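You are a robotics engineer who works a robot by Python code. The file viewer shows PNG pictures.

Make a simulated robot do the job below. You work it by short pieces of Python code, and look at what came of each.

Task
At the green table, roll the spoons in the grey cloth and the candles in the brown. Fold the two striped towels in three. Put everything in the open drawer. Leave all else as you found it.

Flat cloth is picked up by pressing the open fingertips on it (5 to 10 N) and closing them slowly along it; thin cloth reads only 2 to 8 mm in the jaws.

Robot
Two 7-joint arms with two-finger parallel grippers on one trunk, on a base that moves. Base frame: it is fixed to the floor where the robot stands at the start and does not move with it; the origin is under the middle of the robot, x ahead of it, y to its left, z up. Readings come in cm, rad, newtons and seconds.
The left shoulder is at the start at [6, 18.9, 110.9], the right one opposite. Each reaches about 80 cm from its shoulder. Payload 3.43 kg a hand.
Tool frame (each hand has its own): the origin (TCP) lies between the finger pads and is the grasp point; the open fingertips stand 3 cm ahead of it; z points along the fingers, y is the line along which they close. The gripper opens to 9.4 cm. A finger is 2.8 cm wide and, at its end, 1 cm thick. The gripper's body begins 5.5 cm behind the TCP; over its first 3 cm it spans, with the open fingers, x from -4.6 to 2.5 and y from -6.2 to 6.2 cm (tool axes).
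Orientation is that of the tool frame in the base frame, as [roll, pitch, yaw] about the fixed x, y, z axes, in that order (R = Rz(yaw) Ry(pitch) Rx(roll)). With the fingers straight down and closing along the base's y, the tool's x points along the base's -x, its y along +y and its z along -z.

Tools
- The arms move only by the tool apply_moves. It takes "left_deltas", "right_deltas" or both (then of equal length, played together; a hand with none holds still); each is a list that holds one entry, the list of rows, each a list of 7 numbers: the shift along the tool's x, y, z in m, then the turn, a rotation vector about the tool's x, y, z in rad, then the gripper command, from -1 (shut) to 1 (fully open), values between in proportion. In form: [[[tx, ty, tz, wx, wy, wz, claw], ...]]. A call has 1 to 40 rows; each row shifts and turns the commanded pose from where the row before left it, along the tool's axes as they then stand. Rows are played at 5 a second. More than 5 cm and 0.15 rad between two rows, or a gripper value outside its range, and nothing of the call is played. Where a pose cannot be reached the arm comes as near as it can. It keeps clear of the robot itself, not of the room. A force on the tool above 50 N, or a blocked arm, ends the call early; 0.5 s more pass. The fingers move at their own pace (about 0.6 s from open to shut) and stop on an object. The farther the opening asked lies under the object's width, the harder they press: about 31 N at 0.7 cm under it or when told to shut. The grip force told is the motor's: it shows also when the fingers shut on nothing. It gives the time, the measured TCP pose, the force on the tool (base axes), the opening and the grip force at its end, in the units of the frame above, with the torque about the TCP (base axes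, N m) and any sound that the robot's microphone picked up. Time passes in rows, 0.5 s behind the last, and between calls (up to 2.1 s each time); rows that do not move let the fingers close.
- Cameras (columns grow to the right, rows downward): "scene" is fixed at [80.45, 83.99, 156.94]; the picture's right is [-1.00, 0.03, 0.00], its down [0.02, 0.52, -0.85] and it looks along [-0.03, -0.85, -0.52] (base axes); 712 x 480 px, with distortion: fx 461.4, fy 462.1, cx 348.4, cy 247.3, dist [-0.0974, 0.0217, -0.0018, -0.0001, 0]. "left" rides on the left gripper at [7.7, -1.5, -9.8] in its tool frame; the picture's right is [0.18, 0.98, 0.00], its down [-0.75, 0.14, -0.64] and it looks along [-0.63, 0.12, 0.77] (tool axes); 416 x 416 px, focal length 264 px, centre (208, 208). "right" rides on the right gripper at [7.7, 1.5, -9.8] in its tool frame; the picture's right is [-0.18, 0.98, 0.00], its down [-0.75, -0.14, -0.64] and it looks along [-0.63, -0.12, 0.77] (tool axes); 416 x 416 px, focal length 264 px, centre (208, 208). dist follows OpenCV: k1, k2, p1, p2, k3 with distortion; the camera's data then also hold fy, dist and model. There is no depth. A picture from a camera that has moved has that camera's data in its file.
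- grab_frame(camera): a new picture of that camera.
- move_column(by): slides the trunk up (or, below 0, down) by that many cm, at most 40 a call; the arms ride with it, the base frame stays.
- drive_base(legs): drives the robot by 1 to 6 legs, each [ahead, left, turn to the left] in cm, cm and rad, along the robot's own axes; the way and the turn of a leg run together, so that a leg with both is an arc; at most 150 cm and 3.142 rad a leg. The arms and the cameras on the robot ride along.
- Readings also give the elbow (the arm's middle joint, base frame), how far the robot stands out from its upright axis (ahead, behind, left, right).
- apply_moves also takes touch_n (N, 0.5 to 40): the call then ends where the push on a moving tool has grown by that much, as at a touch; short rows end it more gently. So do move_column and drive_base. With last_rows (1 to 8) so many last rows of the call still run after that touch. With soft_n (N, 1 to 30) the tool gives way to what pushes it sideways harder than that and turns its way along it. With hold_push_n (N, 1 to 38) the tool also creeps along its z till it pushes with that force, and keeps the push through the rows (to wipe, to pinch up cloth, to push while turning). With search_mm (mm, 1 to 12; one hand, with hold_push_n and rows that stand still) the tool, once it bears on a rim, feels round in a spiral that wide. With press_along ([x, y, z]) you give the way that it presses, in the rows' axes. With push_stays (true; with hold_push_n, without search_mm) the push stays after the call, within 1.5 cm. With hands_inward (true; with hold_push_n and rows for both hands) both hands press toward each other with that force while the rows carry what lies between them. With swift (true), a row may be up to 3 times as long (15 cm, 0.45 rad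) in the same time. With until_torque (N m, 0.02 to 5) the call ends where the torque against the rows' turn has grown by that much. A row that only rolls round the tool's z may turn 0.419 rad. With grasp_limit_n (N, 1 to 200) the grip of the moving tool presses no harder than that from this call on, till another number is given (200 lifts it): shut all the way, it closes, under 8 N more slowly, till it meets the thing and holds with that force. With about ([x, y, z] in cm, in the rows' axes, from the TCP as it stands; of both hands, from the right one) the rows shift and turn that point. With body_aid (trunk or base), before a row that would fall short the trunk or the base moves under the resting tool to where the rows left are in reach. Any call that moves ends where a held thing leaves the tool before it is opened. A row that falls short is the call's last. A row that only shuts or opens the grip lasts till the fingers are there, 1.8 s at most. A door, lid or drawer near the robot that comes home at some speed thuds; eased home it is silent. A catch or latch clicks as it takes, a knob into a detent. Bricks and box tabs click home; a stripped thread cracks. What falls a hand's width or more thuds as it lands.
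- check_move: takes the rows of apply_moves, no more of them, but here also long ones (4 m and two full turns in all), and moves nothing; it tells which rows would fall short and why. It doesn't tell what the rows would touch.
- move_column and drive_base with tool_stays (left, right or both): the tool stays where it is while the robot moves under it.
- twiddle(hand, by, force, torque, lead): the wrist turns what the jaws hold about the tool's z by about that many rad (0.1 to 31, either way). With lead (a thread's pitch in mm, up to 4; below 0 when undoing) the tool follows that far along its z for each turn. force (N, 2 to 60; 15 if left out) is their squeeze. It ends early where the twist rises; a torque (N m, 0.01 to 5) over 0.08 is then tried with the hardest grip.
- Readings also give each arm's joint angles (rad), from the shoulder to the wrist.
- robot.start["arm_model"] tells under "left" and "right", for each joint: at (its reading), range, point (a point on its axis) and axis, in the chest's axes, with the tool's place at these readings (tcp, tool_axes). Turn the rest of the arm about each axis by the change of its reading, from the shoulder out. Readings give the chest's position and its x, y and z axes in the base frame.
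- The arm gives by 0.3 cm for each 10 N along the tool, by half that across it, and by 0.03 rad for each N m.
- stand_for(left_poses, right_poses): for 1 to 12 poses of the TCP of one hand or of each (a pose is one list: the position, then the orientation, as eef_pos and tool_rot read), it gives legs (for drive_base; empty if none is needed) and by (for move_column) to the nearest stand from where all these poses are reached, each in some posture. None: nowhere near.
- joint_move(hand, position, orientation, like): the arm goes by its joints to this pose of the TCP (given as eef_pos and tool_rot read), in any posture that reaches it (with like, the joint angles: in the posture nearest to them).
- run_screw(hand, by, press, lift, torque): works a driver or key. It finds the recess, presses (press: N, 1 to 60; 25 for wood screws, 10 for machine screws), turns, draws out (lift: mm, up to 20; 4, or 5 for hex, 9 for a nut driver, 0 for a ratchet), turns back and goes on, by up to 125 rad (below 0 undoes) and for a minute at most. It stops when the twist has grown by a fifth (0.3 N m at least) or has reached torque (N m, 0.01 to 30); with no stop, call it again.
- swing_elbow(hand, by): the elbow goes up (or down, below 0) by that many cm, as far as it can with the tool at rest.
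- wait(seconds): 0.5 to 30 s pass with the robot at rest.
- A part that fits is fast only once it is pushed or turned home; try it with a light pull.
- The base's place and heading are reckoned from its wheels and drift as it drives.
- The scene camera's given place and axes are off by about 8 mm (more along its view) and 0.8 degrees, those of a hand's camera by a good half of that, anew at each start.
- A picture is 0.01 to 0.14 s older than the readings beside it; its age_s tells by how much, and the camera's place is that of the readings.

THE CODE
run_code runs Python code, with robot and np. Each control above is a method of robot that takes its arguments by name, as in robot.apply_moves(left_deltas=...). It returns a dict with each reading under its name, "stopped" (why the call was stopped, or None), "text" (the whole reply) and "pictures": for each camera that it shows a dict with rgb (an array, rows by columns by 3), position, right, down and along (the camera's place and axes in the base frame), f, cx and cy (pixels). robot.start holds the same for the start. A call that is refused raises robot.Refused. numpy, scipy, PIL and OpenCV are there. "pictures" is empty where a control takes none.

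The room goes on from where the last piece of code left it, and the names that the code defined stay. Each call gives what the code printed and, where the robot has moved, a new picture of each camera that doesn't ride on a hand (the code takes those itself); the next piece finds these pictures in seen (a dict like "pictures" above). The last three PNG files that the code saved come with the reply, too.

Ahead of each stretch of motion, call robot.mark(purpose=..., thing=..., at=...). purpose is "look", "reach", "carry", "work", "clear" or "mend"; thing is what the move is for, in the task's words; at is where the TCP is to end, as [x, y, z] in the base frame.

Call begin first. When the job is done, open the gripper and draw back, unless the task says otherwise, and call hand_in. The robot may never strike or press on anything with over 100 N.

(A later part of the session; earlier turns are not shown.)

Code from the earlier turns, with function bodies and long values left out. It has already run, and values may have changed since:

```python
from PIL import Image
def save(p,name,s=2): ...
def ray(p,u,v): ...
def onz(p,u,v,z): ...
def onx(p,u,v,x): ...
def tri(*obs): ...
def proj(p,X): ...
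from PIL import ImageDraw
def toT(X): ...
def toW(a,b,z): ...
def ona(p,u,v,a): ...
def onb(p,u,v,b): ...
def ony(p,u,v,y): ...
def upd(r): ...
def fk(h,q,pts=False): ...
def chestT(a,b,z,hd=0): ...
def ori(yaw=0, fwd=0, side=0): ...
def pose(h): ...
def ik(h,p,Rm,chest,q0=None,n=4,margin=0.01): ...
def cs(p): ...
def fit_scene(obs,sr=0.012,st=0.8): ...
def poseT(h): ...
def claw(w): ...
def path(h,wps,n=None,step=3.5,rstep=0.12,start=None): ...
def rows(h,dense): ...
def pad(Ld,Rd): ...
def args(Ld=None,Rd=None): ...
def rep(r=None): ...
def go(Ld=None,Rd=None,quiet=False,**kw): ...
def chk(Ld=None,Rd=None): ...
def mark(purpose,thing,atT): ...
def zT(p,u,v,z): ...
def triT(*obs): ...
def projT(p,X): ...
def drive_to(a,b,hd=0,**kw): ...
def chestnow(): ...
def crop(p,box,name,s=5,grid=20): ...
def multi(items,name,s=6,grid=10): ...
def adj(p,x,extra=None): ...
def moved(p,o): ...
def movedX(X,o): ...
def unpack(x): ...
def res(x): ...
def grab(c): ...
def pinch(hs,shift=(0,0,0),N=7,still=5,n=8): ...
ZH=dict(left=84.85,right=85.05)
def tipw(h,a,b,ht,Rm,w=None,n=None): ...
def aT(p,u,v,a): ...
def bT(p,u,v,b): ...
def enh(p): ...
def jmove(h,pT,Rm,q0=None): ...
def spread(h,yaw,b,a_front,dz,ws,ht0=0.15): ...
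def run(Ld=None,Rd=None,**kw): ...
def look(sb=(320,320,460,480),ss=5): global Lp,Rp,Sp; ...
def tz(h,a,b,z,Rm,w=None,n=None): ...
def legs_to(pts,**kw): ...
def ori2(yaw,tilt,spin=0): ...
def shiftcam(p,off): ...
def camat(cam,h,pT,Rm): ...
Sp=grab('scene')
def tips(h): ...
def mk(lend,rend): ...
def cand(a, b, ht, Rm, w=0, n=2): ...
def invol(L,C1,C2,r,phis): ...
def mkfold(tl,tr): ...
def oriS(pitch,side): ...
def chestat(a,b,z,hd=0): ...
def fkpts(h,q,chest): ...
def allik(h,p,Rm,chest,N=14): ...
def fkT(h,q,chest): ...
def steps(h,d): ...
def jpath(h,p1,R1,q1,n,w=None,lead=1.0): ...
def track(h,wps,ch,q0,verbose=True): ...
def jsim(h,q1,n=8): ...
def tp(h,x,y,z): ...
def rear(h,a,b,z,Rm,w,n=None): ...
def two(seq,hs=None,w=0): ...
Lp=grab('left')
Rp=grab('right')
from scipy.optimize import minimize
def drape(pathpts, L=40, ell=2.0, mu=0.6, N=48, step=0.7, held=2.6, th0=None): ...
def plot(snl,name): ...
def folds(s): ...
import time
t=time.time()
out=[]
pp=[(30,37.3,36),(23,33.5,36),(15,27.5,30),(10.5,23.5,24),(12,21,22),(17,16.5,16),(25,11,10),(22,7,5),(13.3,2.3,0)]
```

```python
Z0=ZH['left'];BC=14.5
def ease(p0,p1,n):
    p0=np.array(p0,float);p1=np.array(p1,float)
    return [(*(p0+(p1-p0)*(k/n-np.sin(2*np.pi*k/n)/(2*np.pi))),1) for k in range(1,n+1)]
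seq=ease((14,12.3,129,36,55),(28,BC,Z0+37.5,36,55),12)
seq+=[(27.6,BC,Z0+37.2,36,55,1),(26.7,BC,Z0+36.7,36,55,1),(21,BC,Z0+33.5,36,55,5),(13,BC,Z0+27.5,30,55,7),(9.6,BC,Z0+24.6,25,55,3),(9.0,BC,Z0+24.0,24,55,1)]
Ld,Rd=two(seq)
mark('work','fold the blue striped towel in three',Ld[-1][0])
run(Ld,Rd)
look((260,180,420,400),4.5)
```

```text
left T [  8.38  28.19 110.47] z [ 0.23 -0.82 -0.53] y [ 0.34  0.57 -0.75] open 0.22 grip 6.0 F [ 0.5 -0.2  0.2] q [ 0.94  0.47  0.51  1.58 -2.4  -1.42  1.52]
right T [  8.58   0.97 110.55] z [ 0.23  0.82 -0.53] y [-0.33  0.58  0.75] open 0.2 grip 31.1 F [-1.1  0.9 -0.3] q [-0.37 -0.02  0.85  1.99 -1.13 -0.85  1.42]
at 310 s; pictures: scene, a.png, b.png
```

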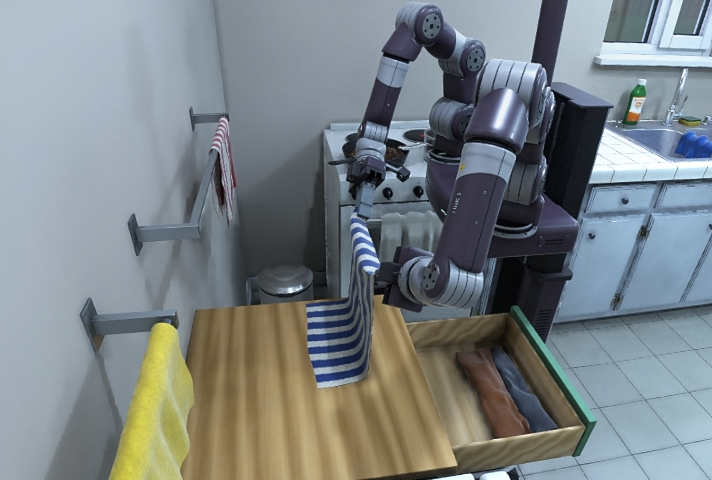

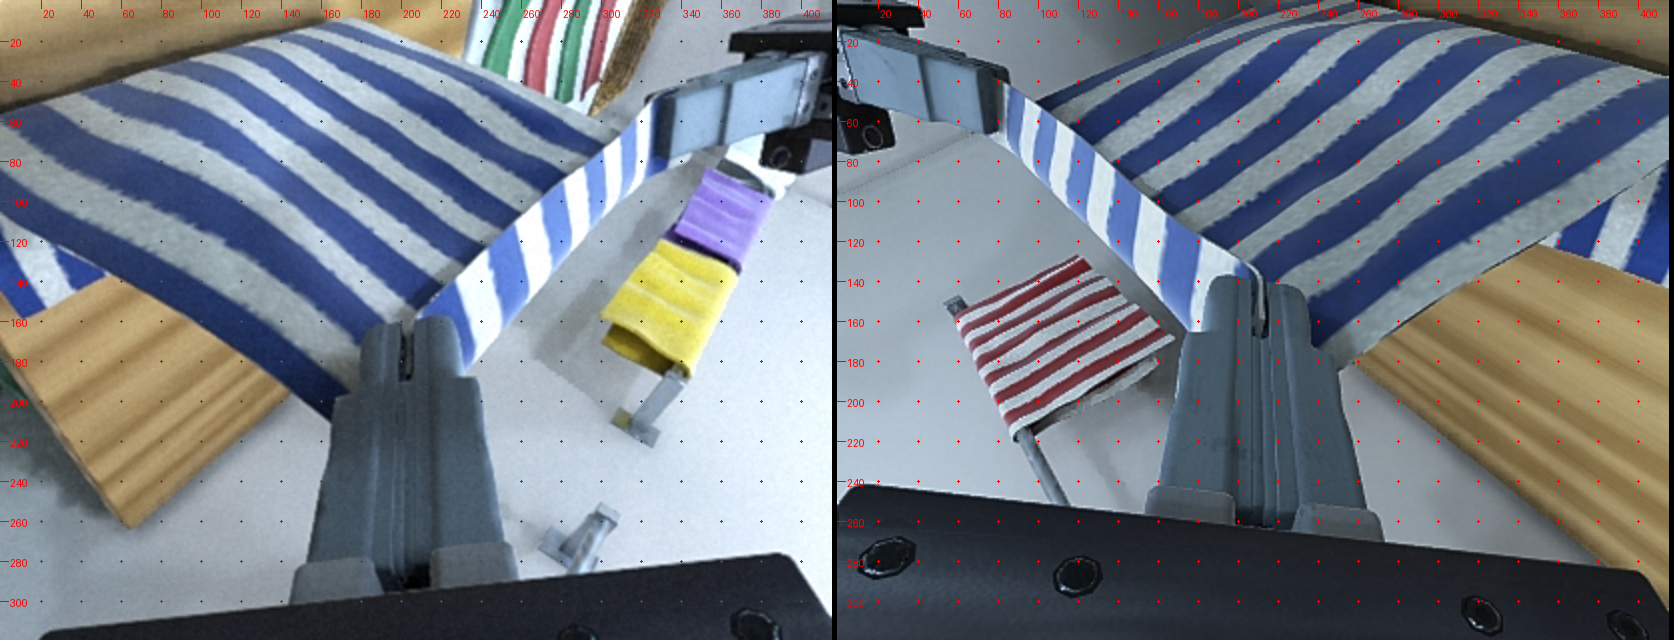

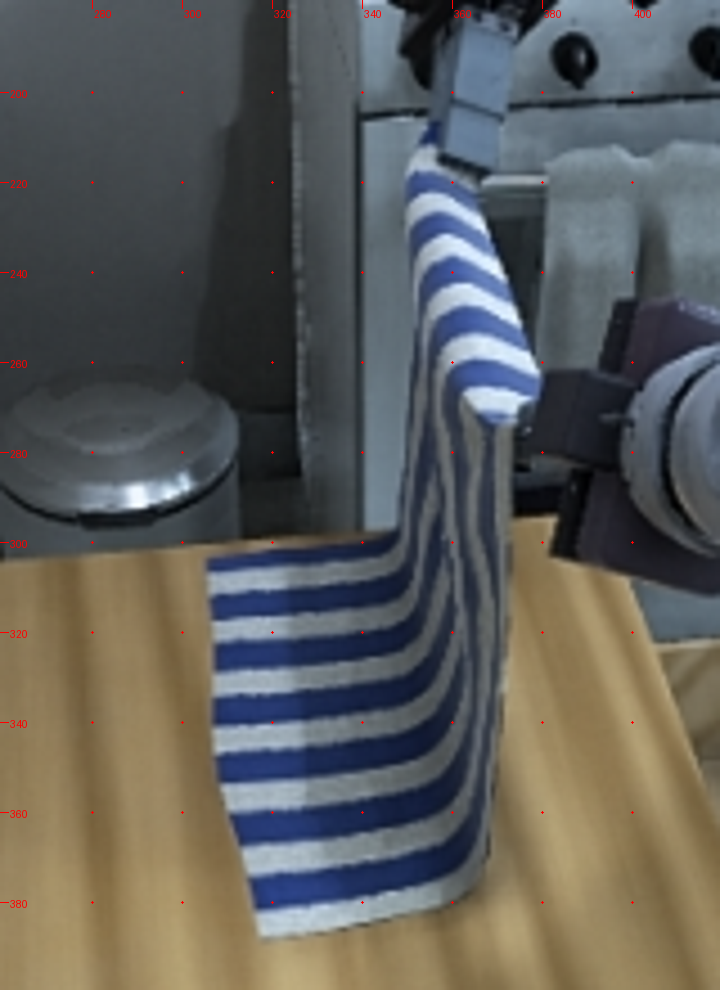

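```python
S=shiftcam(Sp,(-0.45,-0.2,0))
c1=zT(S,305.5,303.5,Z0+.3);c2=zT(S,317.3,388,Z0+.3);print(c1,c2,zT(S,307.5,348,Z0+.3),zT(S,335,385.5,Z0+.3),zT(S,335,301,Z0+.3))
bL=c2[1]
obs=[bT(S,u,v,b) for u,v,b in [(345,384,bL-.1),(355,381.5,bL-.2),(364,377,bL-.3),(368,370,bL-.3),(371,330,27.3),(373,275,26.8)]]
print(np.round(obs,1)-[0,0,Z0])
print('L cam',zT(Lp,347,121,Z0+.3),zT(Lp,415,142,Z0+.3),'R cam',zT(Rp,12,158,Z0+.3),zT(Rp,52,137,Z0+.3))
ph1=[(28,37.5,36),(21,33.5,36),(13,27.5,30),(9.0,24,24)]
out=[]
for ell,L in ((1.3,39),(1.7,39),(2.2,39),(1.7,38)):
    sn=drape(ph1,ell=ell,mu=.5,L=L);x,z=sn[-1];print(ell,L,'end',x[-1].round(1),'x at z=.5,1.5,3,10',[np.interp(-h,-z[6:],x[6:]).round(1) for h in (.5,1.5,3,10)])
```

```text
[22.19  1.98 85.15] [21.1  29.35 85.15] [22.47 17.73 85.15] [17.52 29.08 85.15] [14.8   1.76 85.15]
[[15.5  29.3   0.65]
 [13.5  29.2   1.05]
 [11.7  29.1   2.05]
 [10.9  29.    3.95]
 [10.4  27.3  12.85]
 [10.4  26.8  25.25]]
L cam [22.41 19.62 85.15] [21.04 27.68 85.15] R cam [22.2   1.9  85.15] [22.03  6.95 85.15]
1.3 39 end 26.1 x at z=.5,1.5,3,10 [np.float64(14.7), np.float64(13.7), np.float64(13.0), np.float64(11.6)]
1.7 39 end 26.3 x at z=.5,1.5,3,10 [np.float64(15.0), np.float64(14.0), np.float64(13.2), np.float64(11.7)]
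2.2 39 end 26.1 x at z=.5,1.5,3,10 [np.float64(15.0), np.float64(13.8), np.float64(13.0), np.float64(11.7)]
1.7 38 end 24.7 x at z=.5,1.5,3,10 [np.float64(14.2), np.float64(13.2), np.float64(12.5), np.float64(11.4)]
at 310 s; pictures: none, as the robot has not moved
```

```python
for mu in (.1,.2,.3):
    sn=drape(ph1,ell=1.7,mu=mu,L=37.5);x,z=sn[-1];print(mu,'end',x[-1].round(1),[np.interp(-h,-z[6:],x[6:]).round(1) for h in (.5,1.5,3,10)])
ph1b=[(25.3,36,36),(19.5,32.2,36),(13,27.5,30),(9.0,24,24)]
out=[]
for ell in (1.3,1.7,2.2):
    for p2 in ([(9.2,21,22),(13.5,16,16),(21.5,10.5,10),(19,6.8,5),(11.7,2.3,0)],):
        sn=drape(ph1b+p2,ell=ell,mu=.4,L=37.5);out.append(sn[3:]);print(ell,'E2',sn[3][0][-1].round(1),'ph2',np.round(folds(sn[-3]),1),'final',np.round(folds(sn[-1]),1))
plot(out,'a.png')
```

```text
0.1 end 23.5 [np.float64(13.4), np.float64(12.5), np.float64(11.9), np.float64(11.1)]
0.2 end 23.5 [np.float64(13.4), np.float64(12.5), np.float64(11.9), np.float64(11.1)]
0.3 end 23.5 [np.float64(13.4), np.float64(12.5), np.float64(11.9), np.float64(11.1)]
1.3 E2 24.1 ph2 [20.2 23.  10.3 24.1] final [10.4 20.9 10.3 24.1]
1.7 E2 23.8 ph2 [20.2 23.2 10.8 23.8] final [10.4 21.2 10.7 23.8]
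2.2 E2 24.1 ph2 [20.2 23.8 11.6 24.2] final [10.4 22.  11.6 24.2]
at 310 s; pictures: a.png
```

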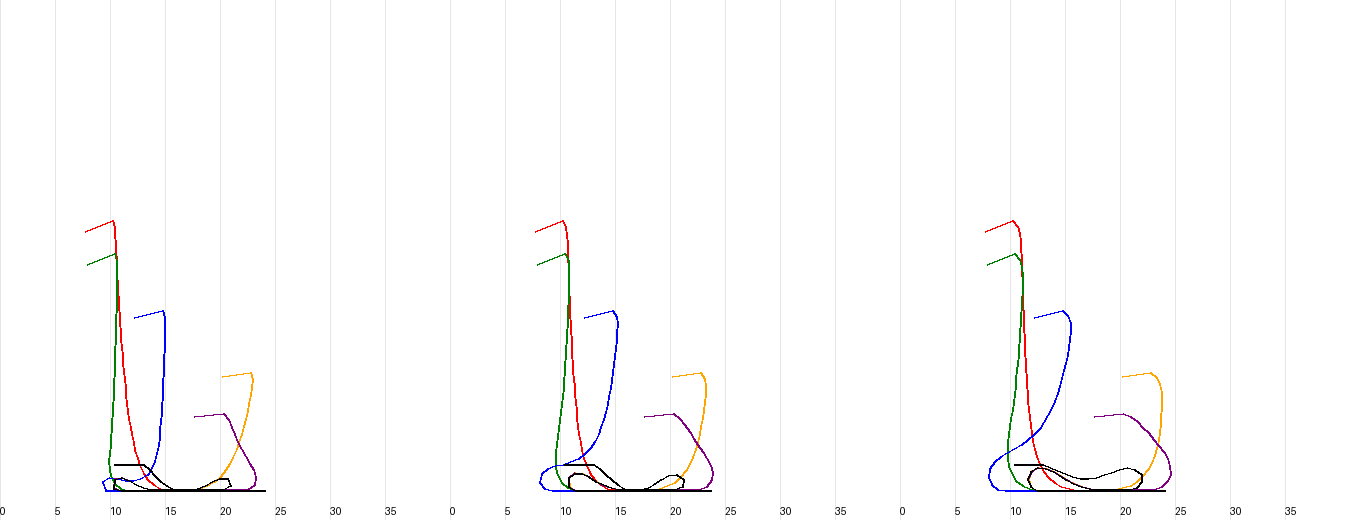

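```python
seq=[(9.1,BC,Z0+23.2,23,55,1),(9.7,BC,Z0+21,22,55,2),(14,BC,Z0+16,16,54,5),(20.8,BC,Z0+11.2,11,52,6),(21.6,BC,Z0+10.6,10,52,1)]
Ld,Rd=two(seq)
run(Ld,Rd)
look((270,240,400,410),6)
```

```text
left T [21.23 27.95 97.26] z [ 0.11 -0.79 -0.6 ] y [ 0.13  0.61 -0.78] open 0.22 grip 5.6 F [-0.1  0.2  0.3] q [ 0.68  1.06  0.33  1.05 -2.37 -1.37  1.94]
right T [21.58  1.08 97.32] z [ 0.1   0.79 -0.6 ] y [-0.14  0.61  0.78] open 0.2 grip 30.4 F [-0.9  0.3 -0.5] q [-0.25  0.73  0.61  1.4  -1.52 -0.84  1.86]
at 313 s; pictures: scene, a.png, b.png
```

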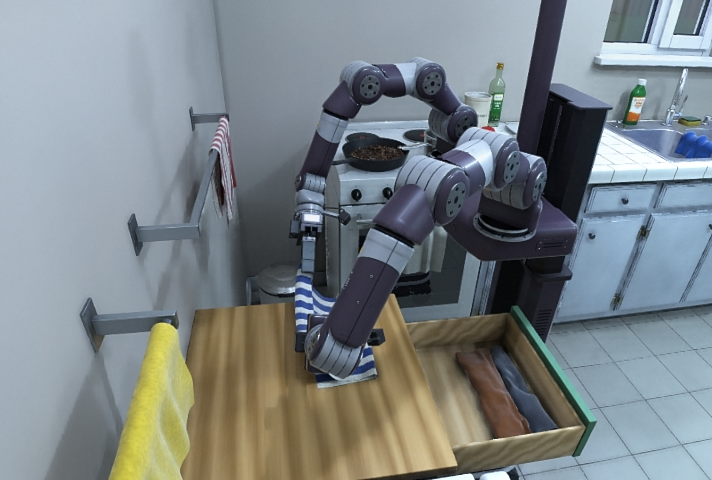

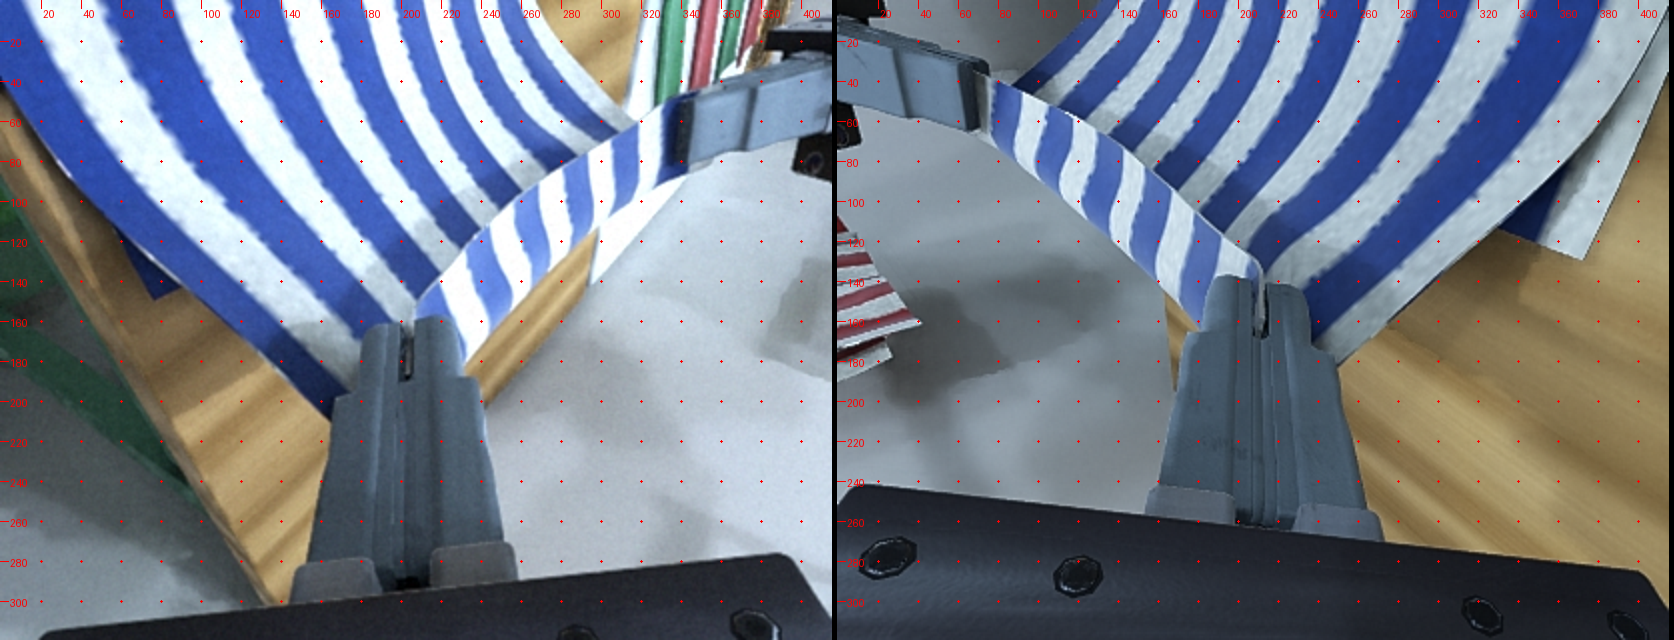

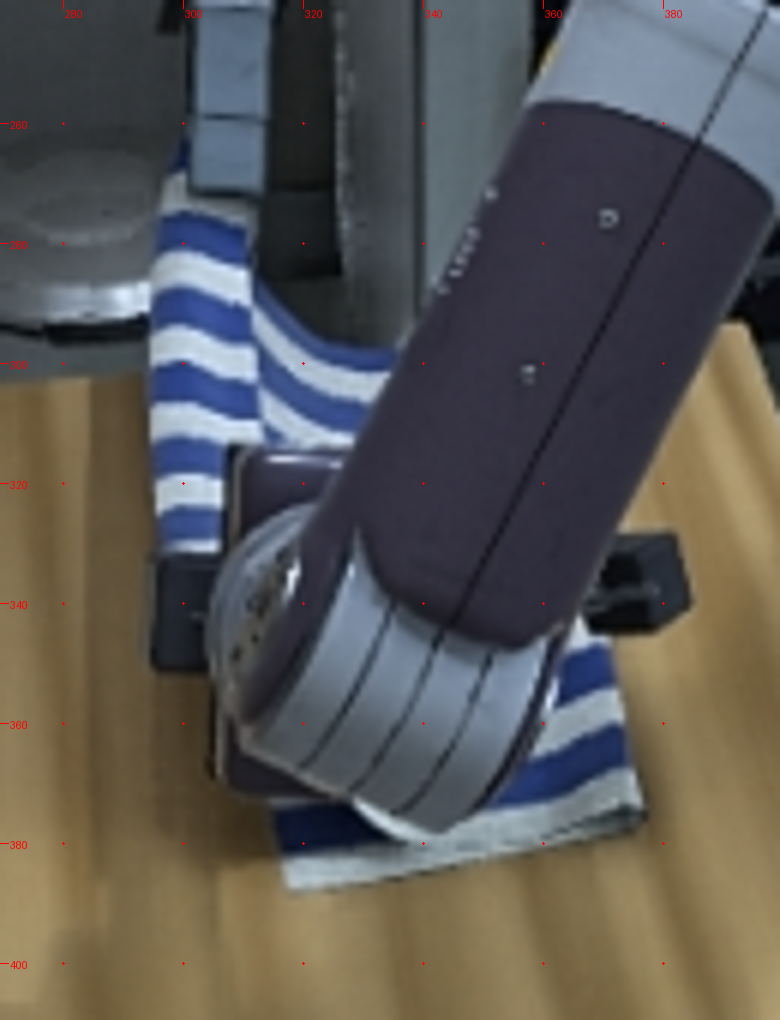

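```python
S=shiftcam(Sp,(-0.45,-0.2,0))
print('near fold',zT(S,377.7,376,Z0+.7),zT(S,371,347,Z0+.9),'E2',zT(S,317.3,388,Z0+.3))
print('left edge of mid layer',[bT(S,u,v,28.6) for u,v in [(375,373.5),(360,377),(342,379.5),(333,377),(328,373)]])
print('right edge',[bT(S,u,v,1.7) for u,v in [(334,297),(324,296.5),(317,292),(312,286)]])
print('E2 cams',zT(Lp,372,129,Z0+.3),zT(Rp,77,149,Z0+.3))
crop(Sp,(340,350,390,395),'a.png',16,10)
for ell in (1.3,1.7):
  for L in (37,38):
    sn=drape(ph1b+[(9.7,21,22),(14,16,16),(21.6,10.6,10),(19.5,6.8,5),(11.3,2.3,0)],ell=ell,mu=.4,L=L);x,z=sn[-3];print(ell,L,'ph2',np.round(folds(sn[-3]),1),[np.interp(-h,-z[6:16],x[6:16]).round(1) for h in (1.5,3)],'final',np.round(folds(sn[-1]),1))
```

```text
near fold [ 8.62 27.91 85.55] [ 8.64 19.58 85.75] E2 [21.1  29.35 85.15]
left edge of mid layer [array([ 9.4, 28.6, 87.1]), array([12.4, 28.6, 86.5]), array([16.1, 28.6, 86.2]), array([17.9, 28.6, 87.1]), array([18.8, 28.6, 88.4])]
right edge [array([15. ,  1.7, 86.4]), array([17.5,  1.7, 86.7]), array([19.2,  1.7, 88.3]), array([20.4,  1.7, 90.2])]
E2 cams [20.96 29.13 85.15] [22.41  1.66 85.15]
1.3 37 ph2 [20.3 23.1 10.2 23. ] [np.float64(20.4), np.float64(21.3)] final [10.  20.8 10.2 23. ]
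1.3 38 ph2 [20.3 23.1 10.5 24.7] [np.float64(20.6), np.float64(21.4)] final [10.  20.9 10.4 24.7]
1.7 37 ph2 [20.3 23.4 10.8 23.2] [np.float64(21.5), np.float64(22.2)] final [10.  21.2 10.8 23.2]
1.7 38 ph2 [20.3 23.4 11.2 24.9] [np.float64(21.6), np.float64(22.4)] final [10.  21.3 11.2 24.9]
at 313 s; pictures: a.png
```

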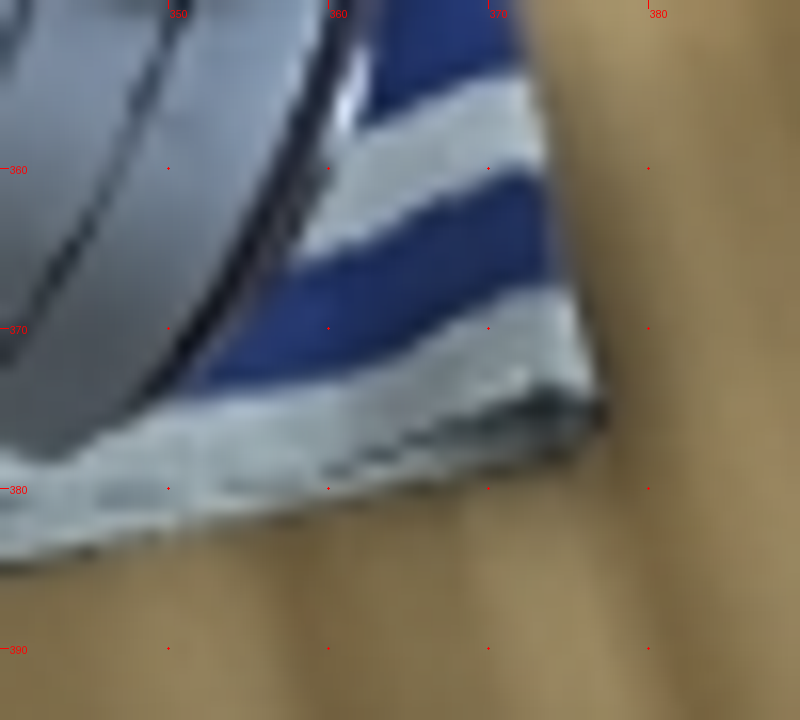

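```python
def mus(L,N=48,held=2.6,m1=.35,m2=1.6,sb=13.5):
    s=(L-held)*(1-np.arange(1,N+1)/N);return np.where(s<sb,m1,m2)
done=[(24.5,35,36),(19,31.5,36),(13,27.5,30),(9.0,24,24),(9.7,21,22),(14,16,16),(21.6,10.6,10)]
for ell,L in ((1.3,36.5),(1.6,36.5),(1.6,36),(1.6,37)):
    sn=drape(done,ell=ell,mu=mus(L),L=L);x,z=sn[-1];print(ell,L,'E2',sn[3][0][-1].round(1),np.round(folds(sn[-1]),1),[np.interp(-h,-z[6:20],x[6:20]).round(1) for h in (1.0,2.7,4.6)])
```

```text
1.3 36.5 E2 22.9 [20.3 23.  10.1 22.9] [np.float64(19.3), np.float64(20.6), np.float64(21.5)]
1.6 36.5 E2 23.0 [20.3 23.3 10.9 23.1] [np.float64(21.0), np.float64(22.1), np.float64(22.6)]
1.6 36 E2 22.5 [20.3 23.2 10.8 22.5] [np.float64(20.5), np.float64(21.7), np.float64(22.3)]
1.6 37 E2 23.6 [20.3 23.3 10.9 23.6] [np.float64(21.0), np.float64(22.1), np.float64(22.6)]
at 313 s; pictures: none, as the robot has not moved
```

```python
out=[]
for p2 in ([(19,15,14),(17.5,19,18),(20.5,15.5,14),(23.3,11.5,10),(21,7,5),(11.7,2.3,0)],[(19,15,14),(16,19.5,18),(19.5,15.5,14),(22.5,11.2,10),(20.5,7,5),(11.7,2.3,0)]):
    sn=drape(done+p2,ell=1.4,mu=mus(35.7,m1=.5),L=35.7);out.append(sn[6:])
    for s,p in zip(sn[5:],(done+p2)[5:]): print(p,np.round(folds(s),1))
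plot(out,'a.png')
```

```text
(14, 16, 16) [12.8 15.8 10.4 21.9]
(21.6, 10.6, 10) [20.3 23.1 10.4 21.9]
(19, 15, 14) [17.7 20.5 11.2 21.9]
(17.5, 19, 18) [16.3 19.2 13.7 21.9]
(20.5, 15.5, 14) [19.2 22.7 13.7 21.9]
(23.3, 11.5, 10) [22.  26.4 13.7 21.9]
(21, 7, 5) [19.7 28.1 13.7 21.9]
(11.7, 2.3, 0) [10.4 24.6 13.7 21.9]
(14, 16, 16) [12.8 15.8 10.4 21.9]
(21.6, 10.6, 10) [20.3 23.1 10.4 21.9]
(19, 15, 14) [17.7 20.5 11.2 21.9]
(16, 19.5, 18) [14.8 17.5 11.7 21.9]
(19.5, 15.5, 14) [18.2 21.7 13.2 21.9]
(22.5, 11.2, 10) [21.2 25.7 13.1 21.9]
(20.5, 7, 5) [19.2 27.4 13.1 21.9]
(11.7, 2.3, 0) [10.4 24.1 13.1 21.9]
at 313 s; pictures: a.png
```

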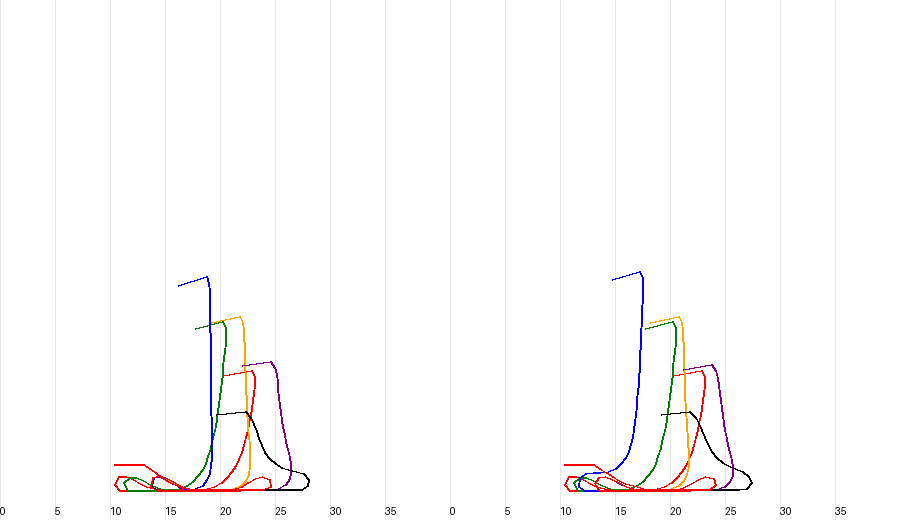

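```python
mark('mend','fold the blue striped towel in three',(17.5,28,104))
Ld,Rd=two([(19.3,BC,Z0+14.3,13,53,3),(17.6,BC,Z0+17.6,16,54,4)])
run(Ld,Rd)
look((270,240,400,410),6)
```

```text
left T [ 17.17  28.03 104.16] z [ 0.17 -0.81 -0.57] y [ 0.22  0.59 -0.78] open 0.22 grip 6.2 F [0.  0.1 0.1] q [ 0.76  0.78  0.41  1.3  -2.35 -1.38  1.78]
right T [ 17.39   0.95 104.23] z [ 0.16  0.81 -0.57] y [-0.22  0.59  0.78] open 0.2 grip 31.7 F [-0.8  0.6 -0.5] q [-0.27  0.41  0.7   1.66 -1.38 -0.84  1.69]
at 316 s; pictures: scene, a.png, b.png
```

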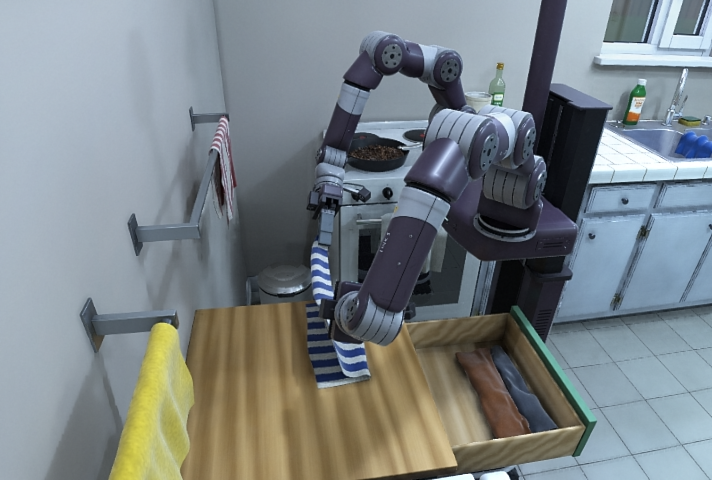

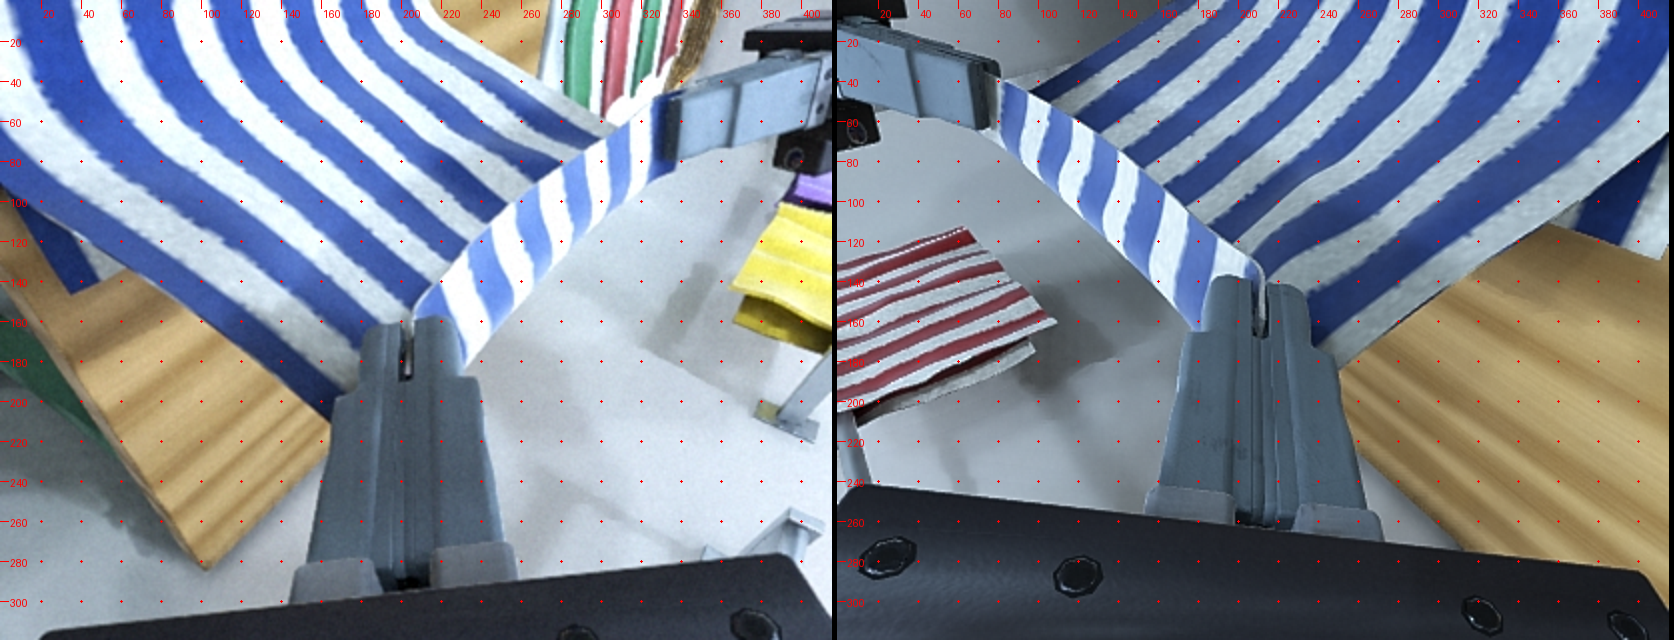

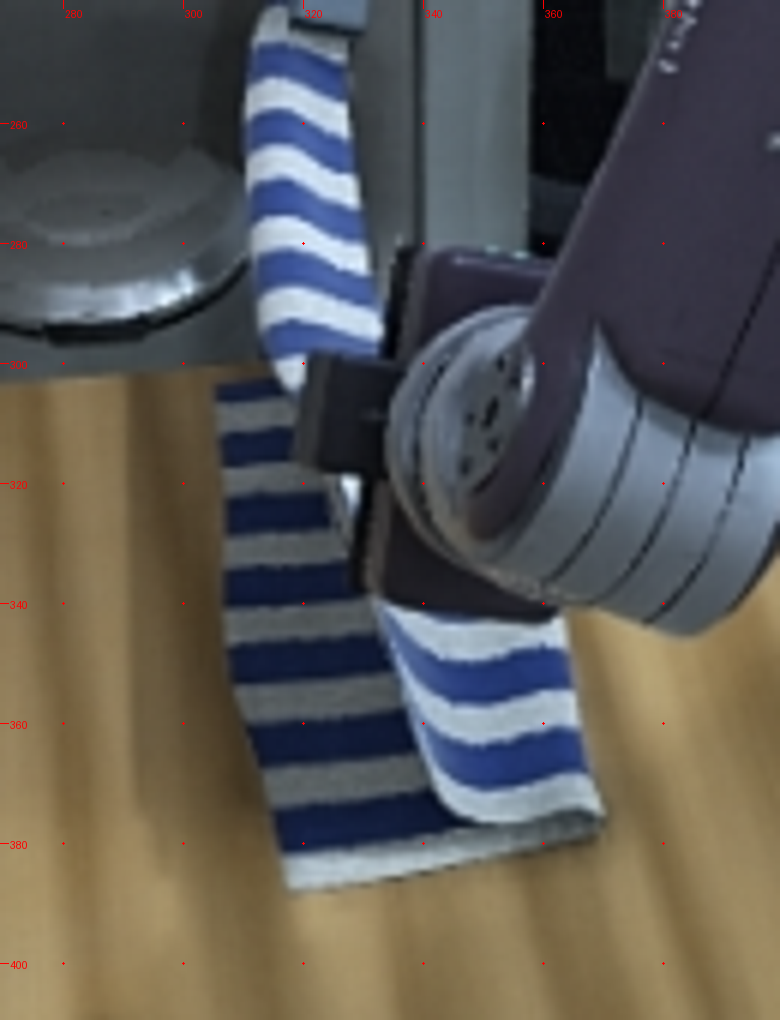

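```python
S=shiftcam(Sp,(-0.45,-0.2,0));print(zT(S,370.5,376.5,Z0+.7),zT(S,364,345,Z0+.9))
mark('work','fold the blue striped towel in three',(11.5,29.6,89.4))
seq=[(20,15,Z0+14.3,13,54,3,0,11.4),(21.4,15.3,Z0+11.6,10,53,3,0,11.6),(20.4,15.4,Z0+10.2,8,53,2,0,11.7),(17.6,15.5,Z0+9.2,5,52,3,0,11.8),(14.9,15.5,Z0+7.4,3,51,3,0,11.8),(12.8,15.5,Z0+5.0,0,50,3,0,11.8),(11.7,15.5,Z0+2.8,0,50,3,0,11.8)]
Ld,Rd=two(seq)
run(Ld,Rd)
look((280,260,400,410),6)
```

```text
[10.11 27.87 85.55] [10.07 18.78 85.75]
left T [11.61 29.37 89.46] z [-0.   -0.77 -0.63] y [ 0.    0.63 -0.77] open 0.22 grip 6.1 F [ 0.2 -7.7  0.4] q [ 0.8   1.11  0.43  1.14 -2.54 -1.24  1.9 ]
right T [12.04  1.75 89.69] z [ 0.    0.77 -0.64] y [-0.    0.64  0.77] open 0.2 grip 30.7 F [-1.2  8.1 -0.3] q [-0.33  0.8   0.75  1.48 -1.33 -0.85  1.7 ]
at 320 s; pictures: scene, a.png, b.png
```

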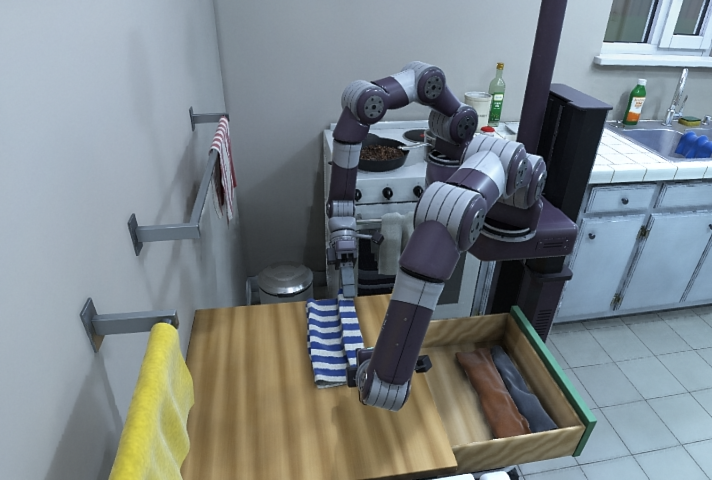

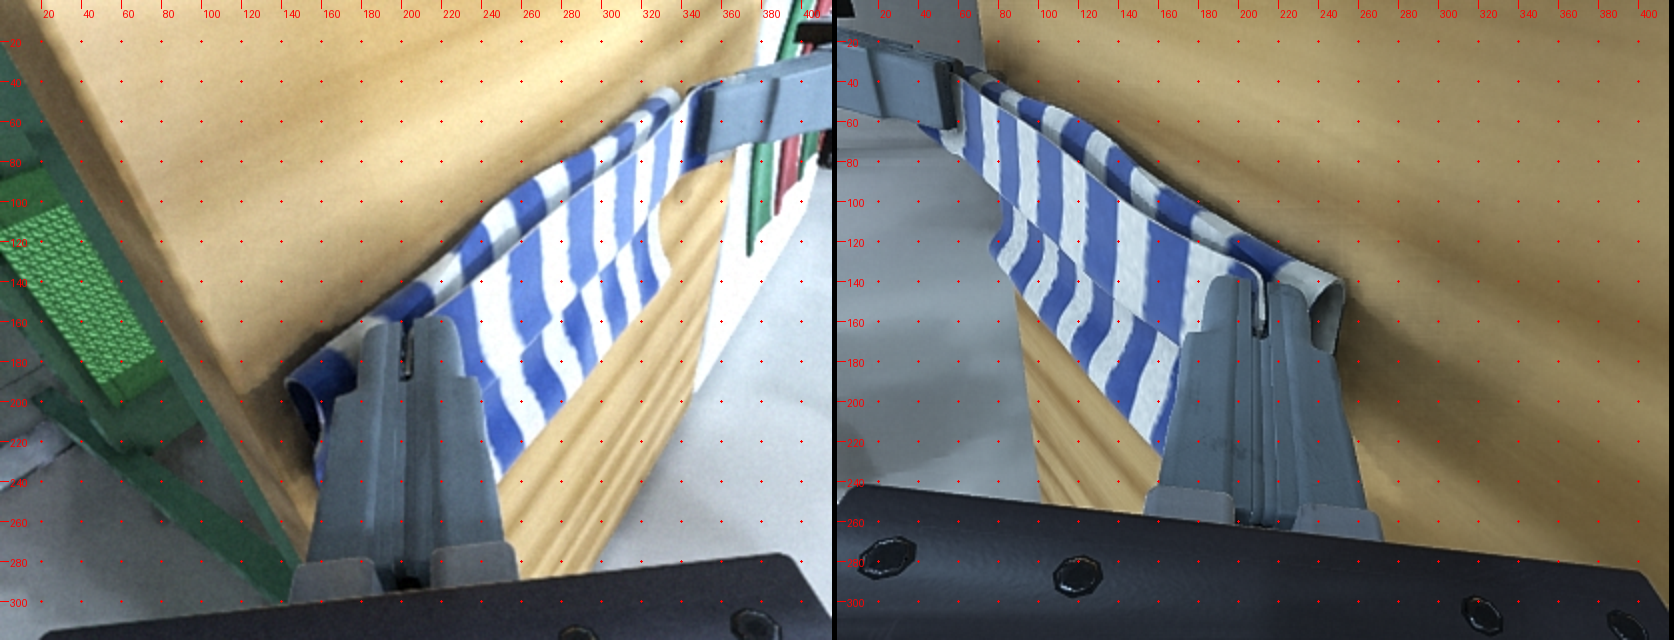

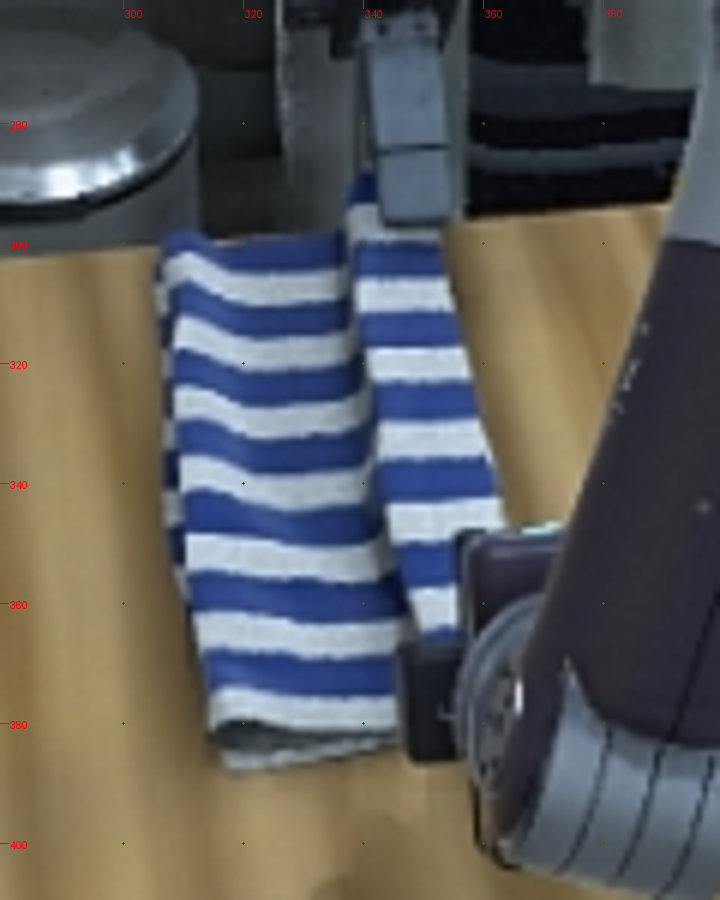

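```python
mark('clear','blue striped towel',(11.6,34,98))
seq=[(11.6,15.55,Z0+2.4,0,50,2,0,11.3),(11.6,15.55,Z0+3.0,0,50,3,1.8,10.8),(11.6,15.55,Z0+3.0,0,50,1,1.8,10.9),(11.6,15.55,Z0+3.5,0,50,4,1.8,14.6),(11.6,15.55,Z0+7,0,46,2,3,15.6),(11.6,15.55,Z0+13,0,38,3,4.2,15)]
Ld,Rd=two(seq)
run(Ld,Rd)
look((280,260,400,410),6)
```

```text
left T [ 11.62  32.48 100.31] z [-0.01 -0.61 -0.79] y [-0.    0.79 -0.61] open 4.14 grip 0.1 F [ 0.2 -0.   0.3] q [ 0.8   0.73  0.41  1.37 -2.67 -1.18  2.04]
right T [ 11.86  -1.53 100.34] z [ 0.    0.61 -0.79] y [0.   0.79 0.61] open 4.23 grip 0.1 F [-0.3  0.6 -0.7] q [-0.34  0.43  0.57  1.82 -1.67 -0.62  2.12]
at 324 s; pictures: scene, a.png, b.png
```

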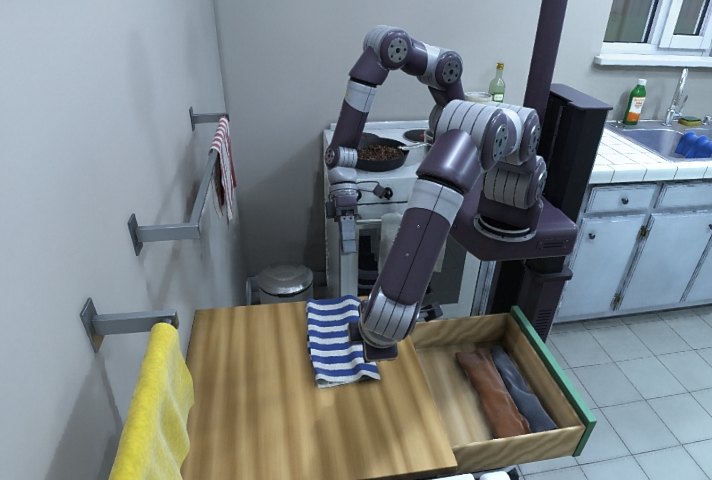

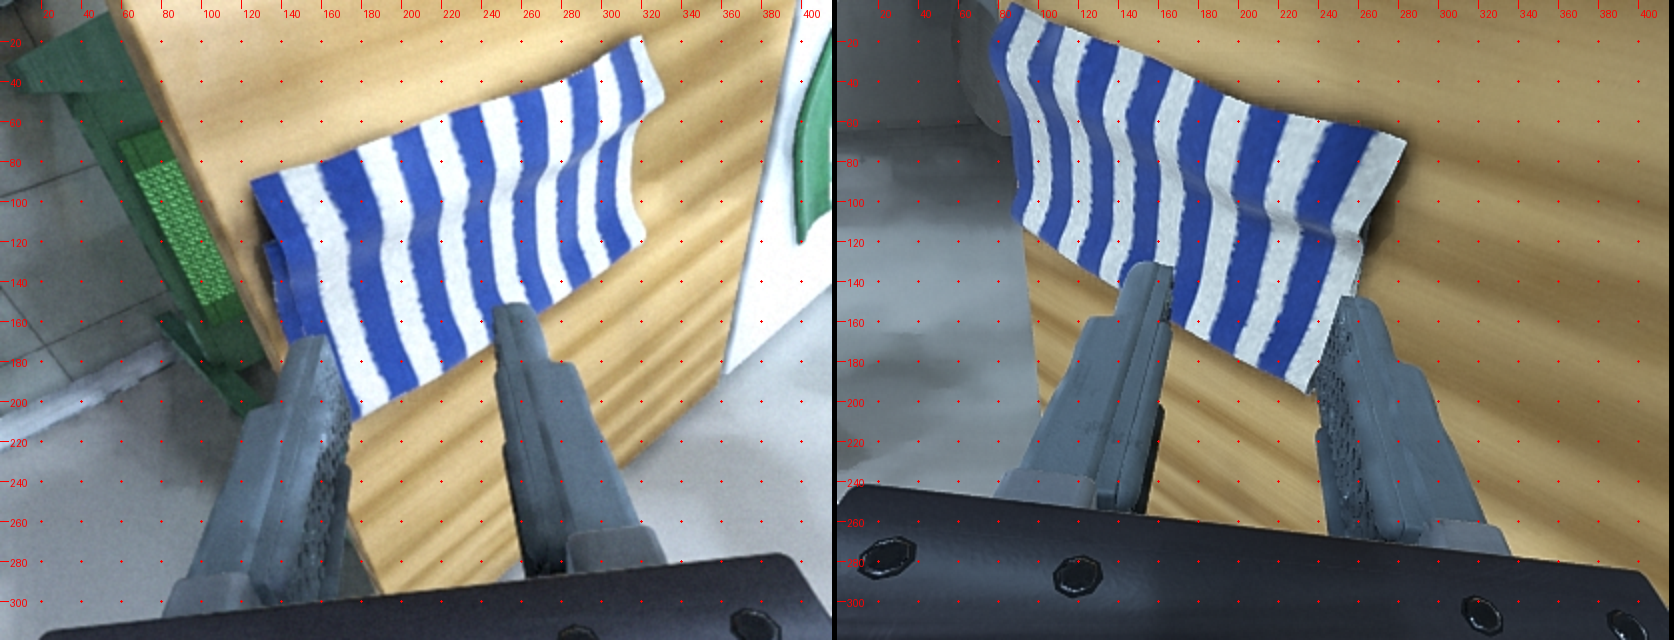

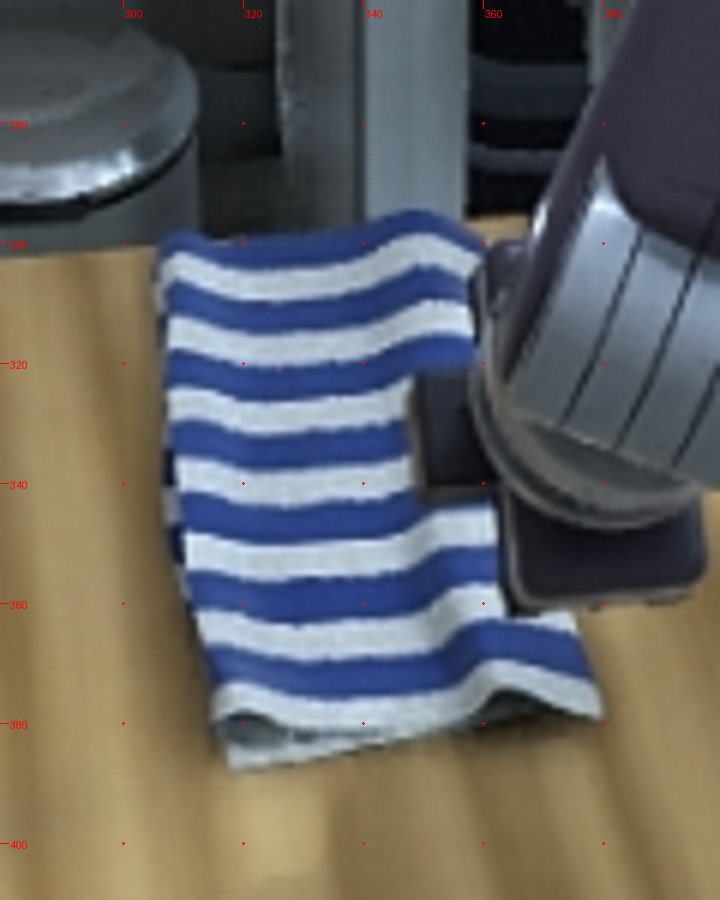

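```python
S=shiftcam(Sp,(-0.45,-0.2,0))
print('hemL',triT((Lp,284,71),(S,380,379.5)),zT(Lp,284,71,Z0+.5),'hemR',zT(Rp,125,90,Z0+.7),'farR',zT(Rp,176,210,Z0+1),'farL',zT(Lp,235,196,Z0+1),'foldR',zT(Rp,131,121,Z0+.7),'ridge',zT(S,363,374,Z0+2))
print('hem mid',zT(Lp,200,47,Z0+.5),zT(Rp,200,64,Z0+.5),zT(Rp,260,48,Z0+.5))
RL=ori(-90,0);RR=ori(90,0)
pL=tipw('left',11.3,24.3,8,RL)[0];pR=tipw('right',11.6,6.6,8,RR)[0]
qL,e=ik('left',pL,RL,chestnow(),[0.41,0.3,0.9,1.6,0,0.3,-2.0],1);print(qL,e);jsim('left',qL)
qR,e=ik('right',pR,RR,chestnow(),[-0.8,0.7,0.6,1.3,0,0.55,-0.75],1);print(qR,e);jsim('right',qR)
```

```text
hemL (array([ 8.36, 28.53, 85.27]), [0.14, 0.14]) [ 8.45 28.47 85.35] hemR [ 8.71  1.76 85.55] farR [22.12  2.44 85.85] farL [21.69 27.92 85.85] foldR [11.19  1.29 85.55] ridge [11.75 28.22 86.85]
hem mid [ 8.87 19.6  85.35] [ 8.88  9.68 85.35] [ 9.44 17.68 85.35]
[ 0.36  0.27  0.87  1.62 -0.    0.39 -1.93] 0.01
   [11. 31. 98.] cam [  3.  39. 108.]
   [19. 29. 98.] cam [  8.  38. 105.]
   [25. 30. 99.] cam [ 12.  38. 103.]
   [28. 32. 99.] cam [ 15.  39. 103.]
   [28. 34. 99.] cam [ 15.  40. 105.]
   [26. 35. 97.] cam [ 14.  40. 106.]
   [22. 34. 95.] cam [ 13.  39. 107.]
   [16. 30. 93.] cam [ 12.  36. 107.]
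   [11. 24. 93.] cam [ 11.  33. 106.]
[-0.79  0.66  0.55  1.28  0.    0.65 -0.79] 0.01
   [12.  0. 98.] cam [  3.  -8. 108.]
   [16.  1. 97.] cam [  6.  -7. 106.]
   [20.  1. 97.] cam [  9.  -7. 104.]
   [22.  1. 96.] cam [ 11.  -7. 103.]
   [23.  1. 96.] cam [ 12.  -7. 103.]
   [22.  2. 95.] cam [ 13.  -6. 104.]
   [20.  3. 94.] cam [ 12.  -6. 105.]
   [16.  4. 93.] cam [ 12.  -4. 106.]
   [12.  7. 93.] cam [ 12.  -2. 106.]
at 324 s; pictures: none, as the robot has not moved
```

```python
mark('reach','folded blue striped towel',pL)
jmove('left',pL,RL,qL)
mark('reach','folded blue striped towel',pR)
jmove('right',pR,RR,qR)
look((280,260,400,410),6)
```

```text
ik [ 0.36  0.27  0.87  1.62 -0.    0.39 -1.93] 0.01
left T [11.37 24.27 95.9 ] z [-0. -0. -1.] y [ 1. -0. -0.] open 4.14 grip 0.0 F [0.3 0.1 0.6] q [ 0.36  0.68  0.1   2.12  0.01  0.24 -1.94]
right T [ 11.91  -1.53 100.33] z [-0.    0.61 -0.79] y [0.   0.79 0.61] open 4.23 grip 0.0 F [-0.1  0.7 -0.1] q [-0.34  0.42  0.58  1.81 -1.69 -0.62  2.13]
ik [-0.79  0.65  0.55  1.28  0.    0.65 -0.78] 0.01
left T [11.32 24.3  95.85] z [ 0. -0. -1.] y [1. 0. 0.] open 4.14 grip 0.0 F [ 0.3 -0.2  0.2] q [ 0.36  0.7   0.04  2.15  0.01  0.24 -1.94]
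right T [11.62  6.6  96.02] z [-0. -0. -1.] y [-1. -0.  0.] open 4.23 grip 0.2 F [ 0.3  0.5 -0.3] q [-0.79  0.65  0.53  1.31  0.    0.65 -0.79]
at 331 s; pictures: scene, a.png, b.png
```

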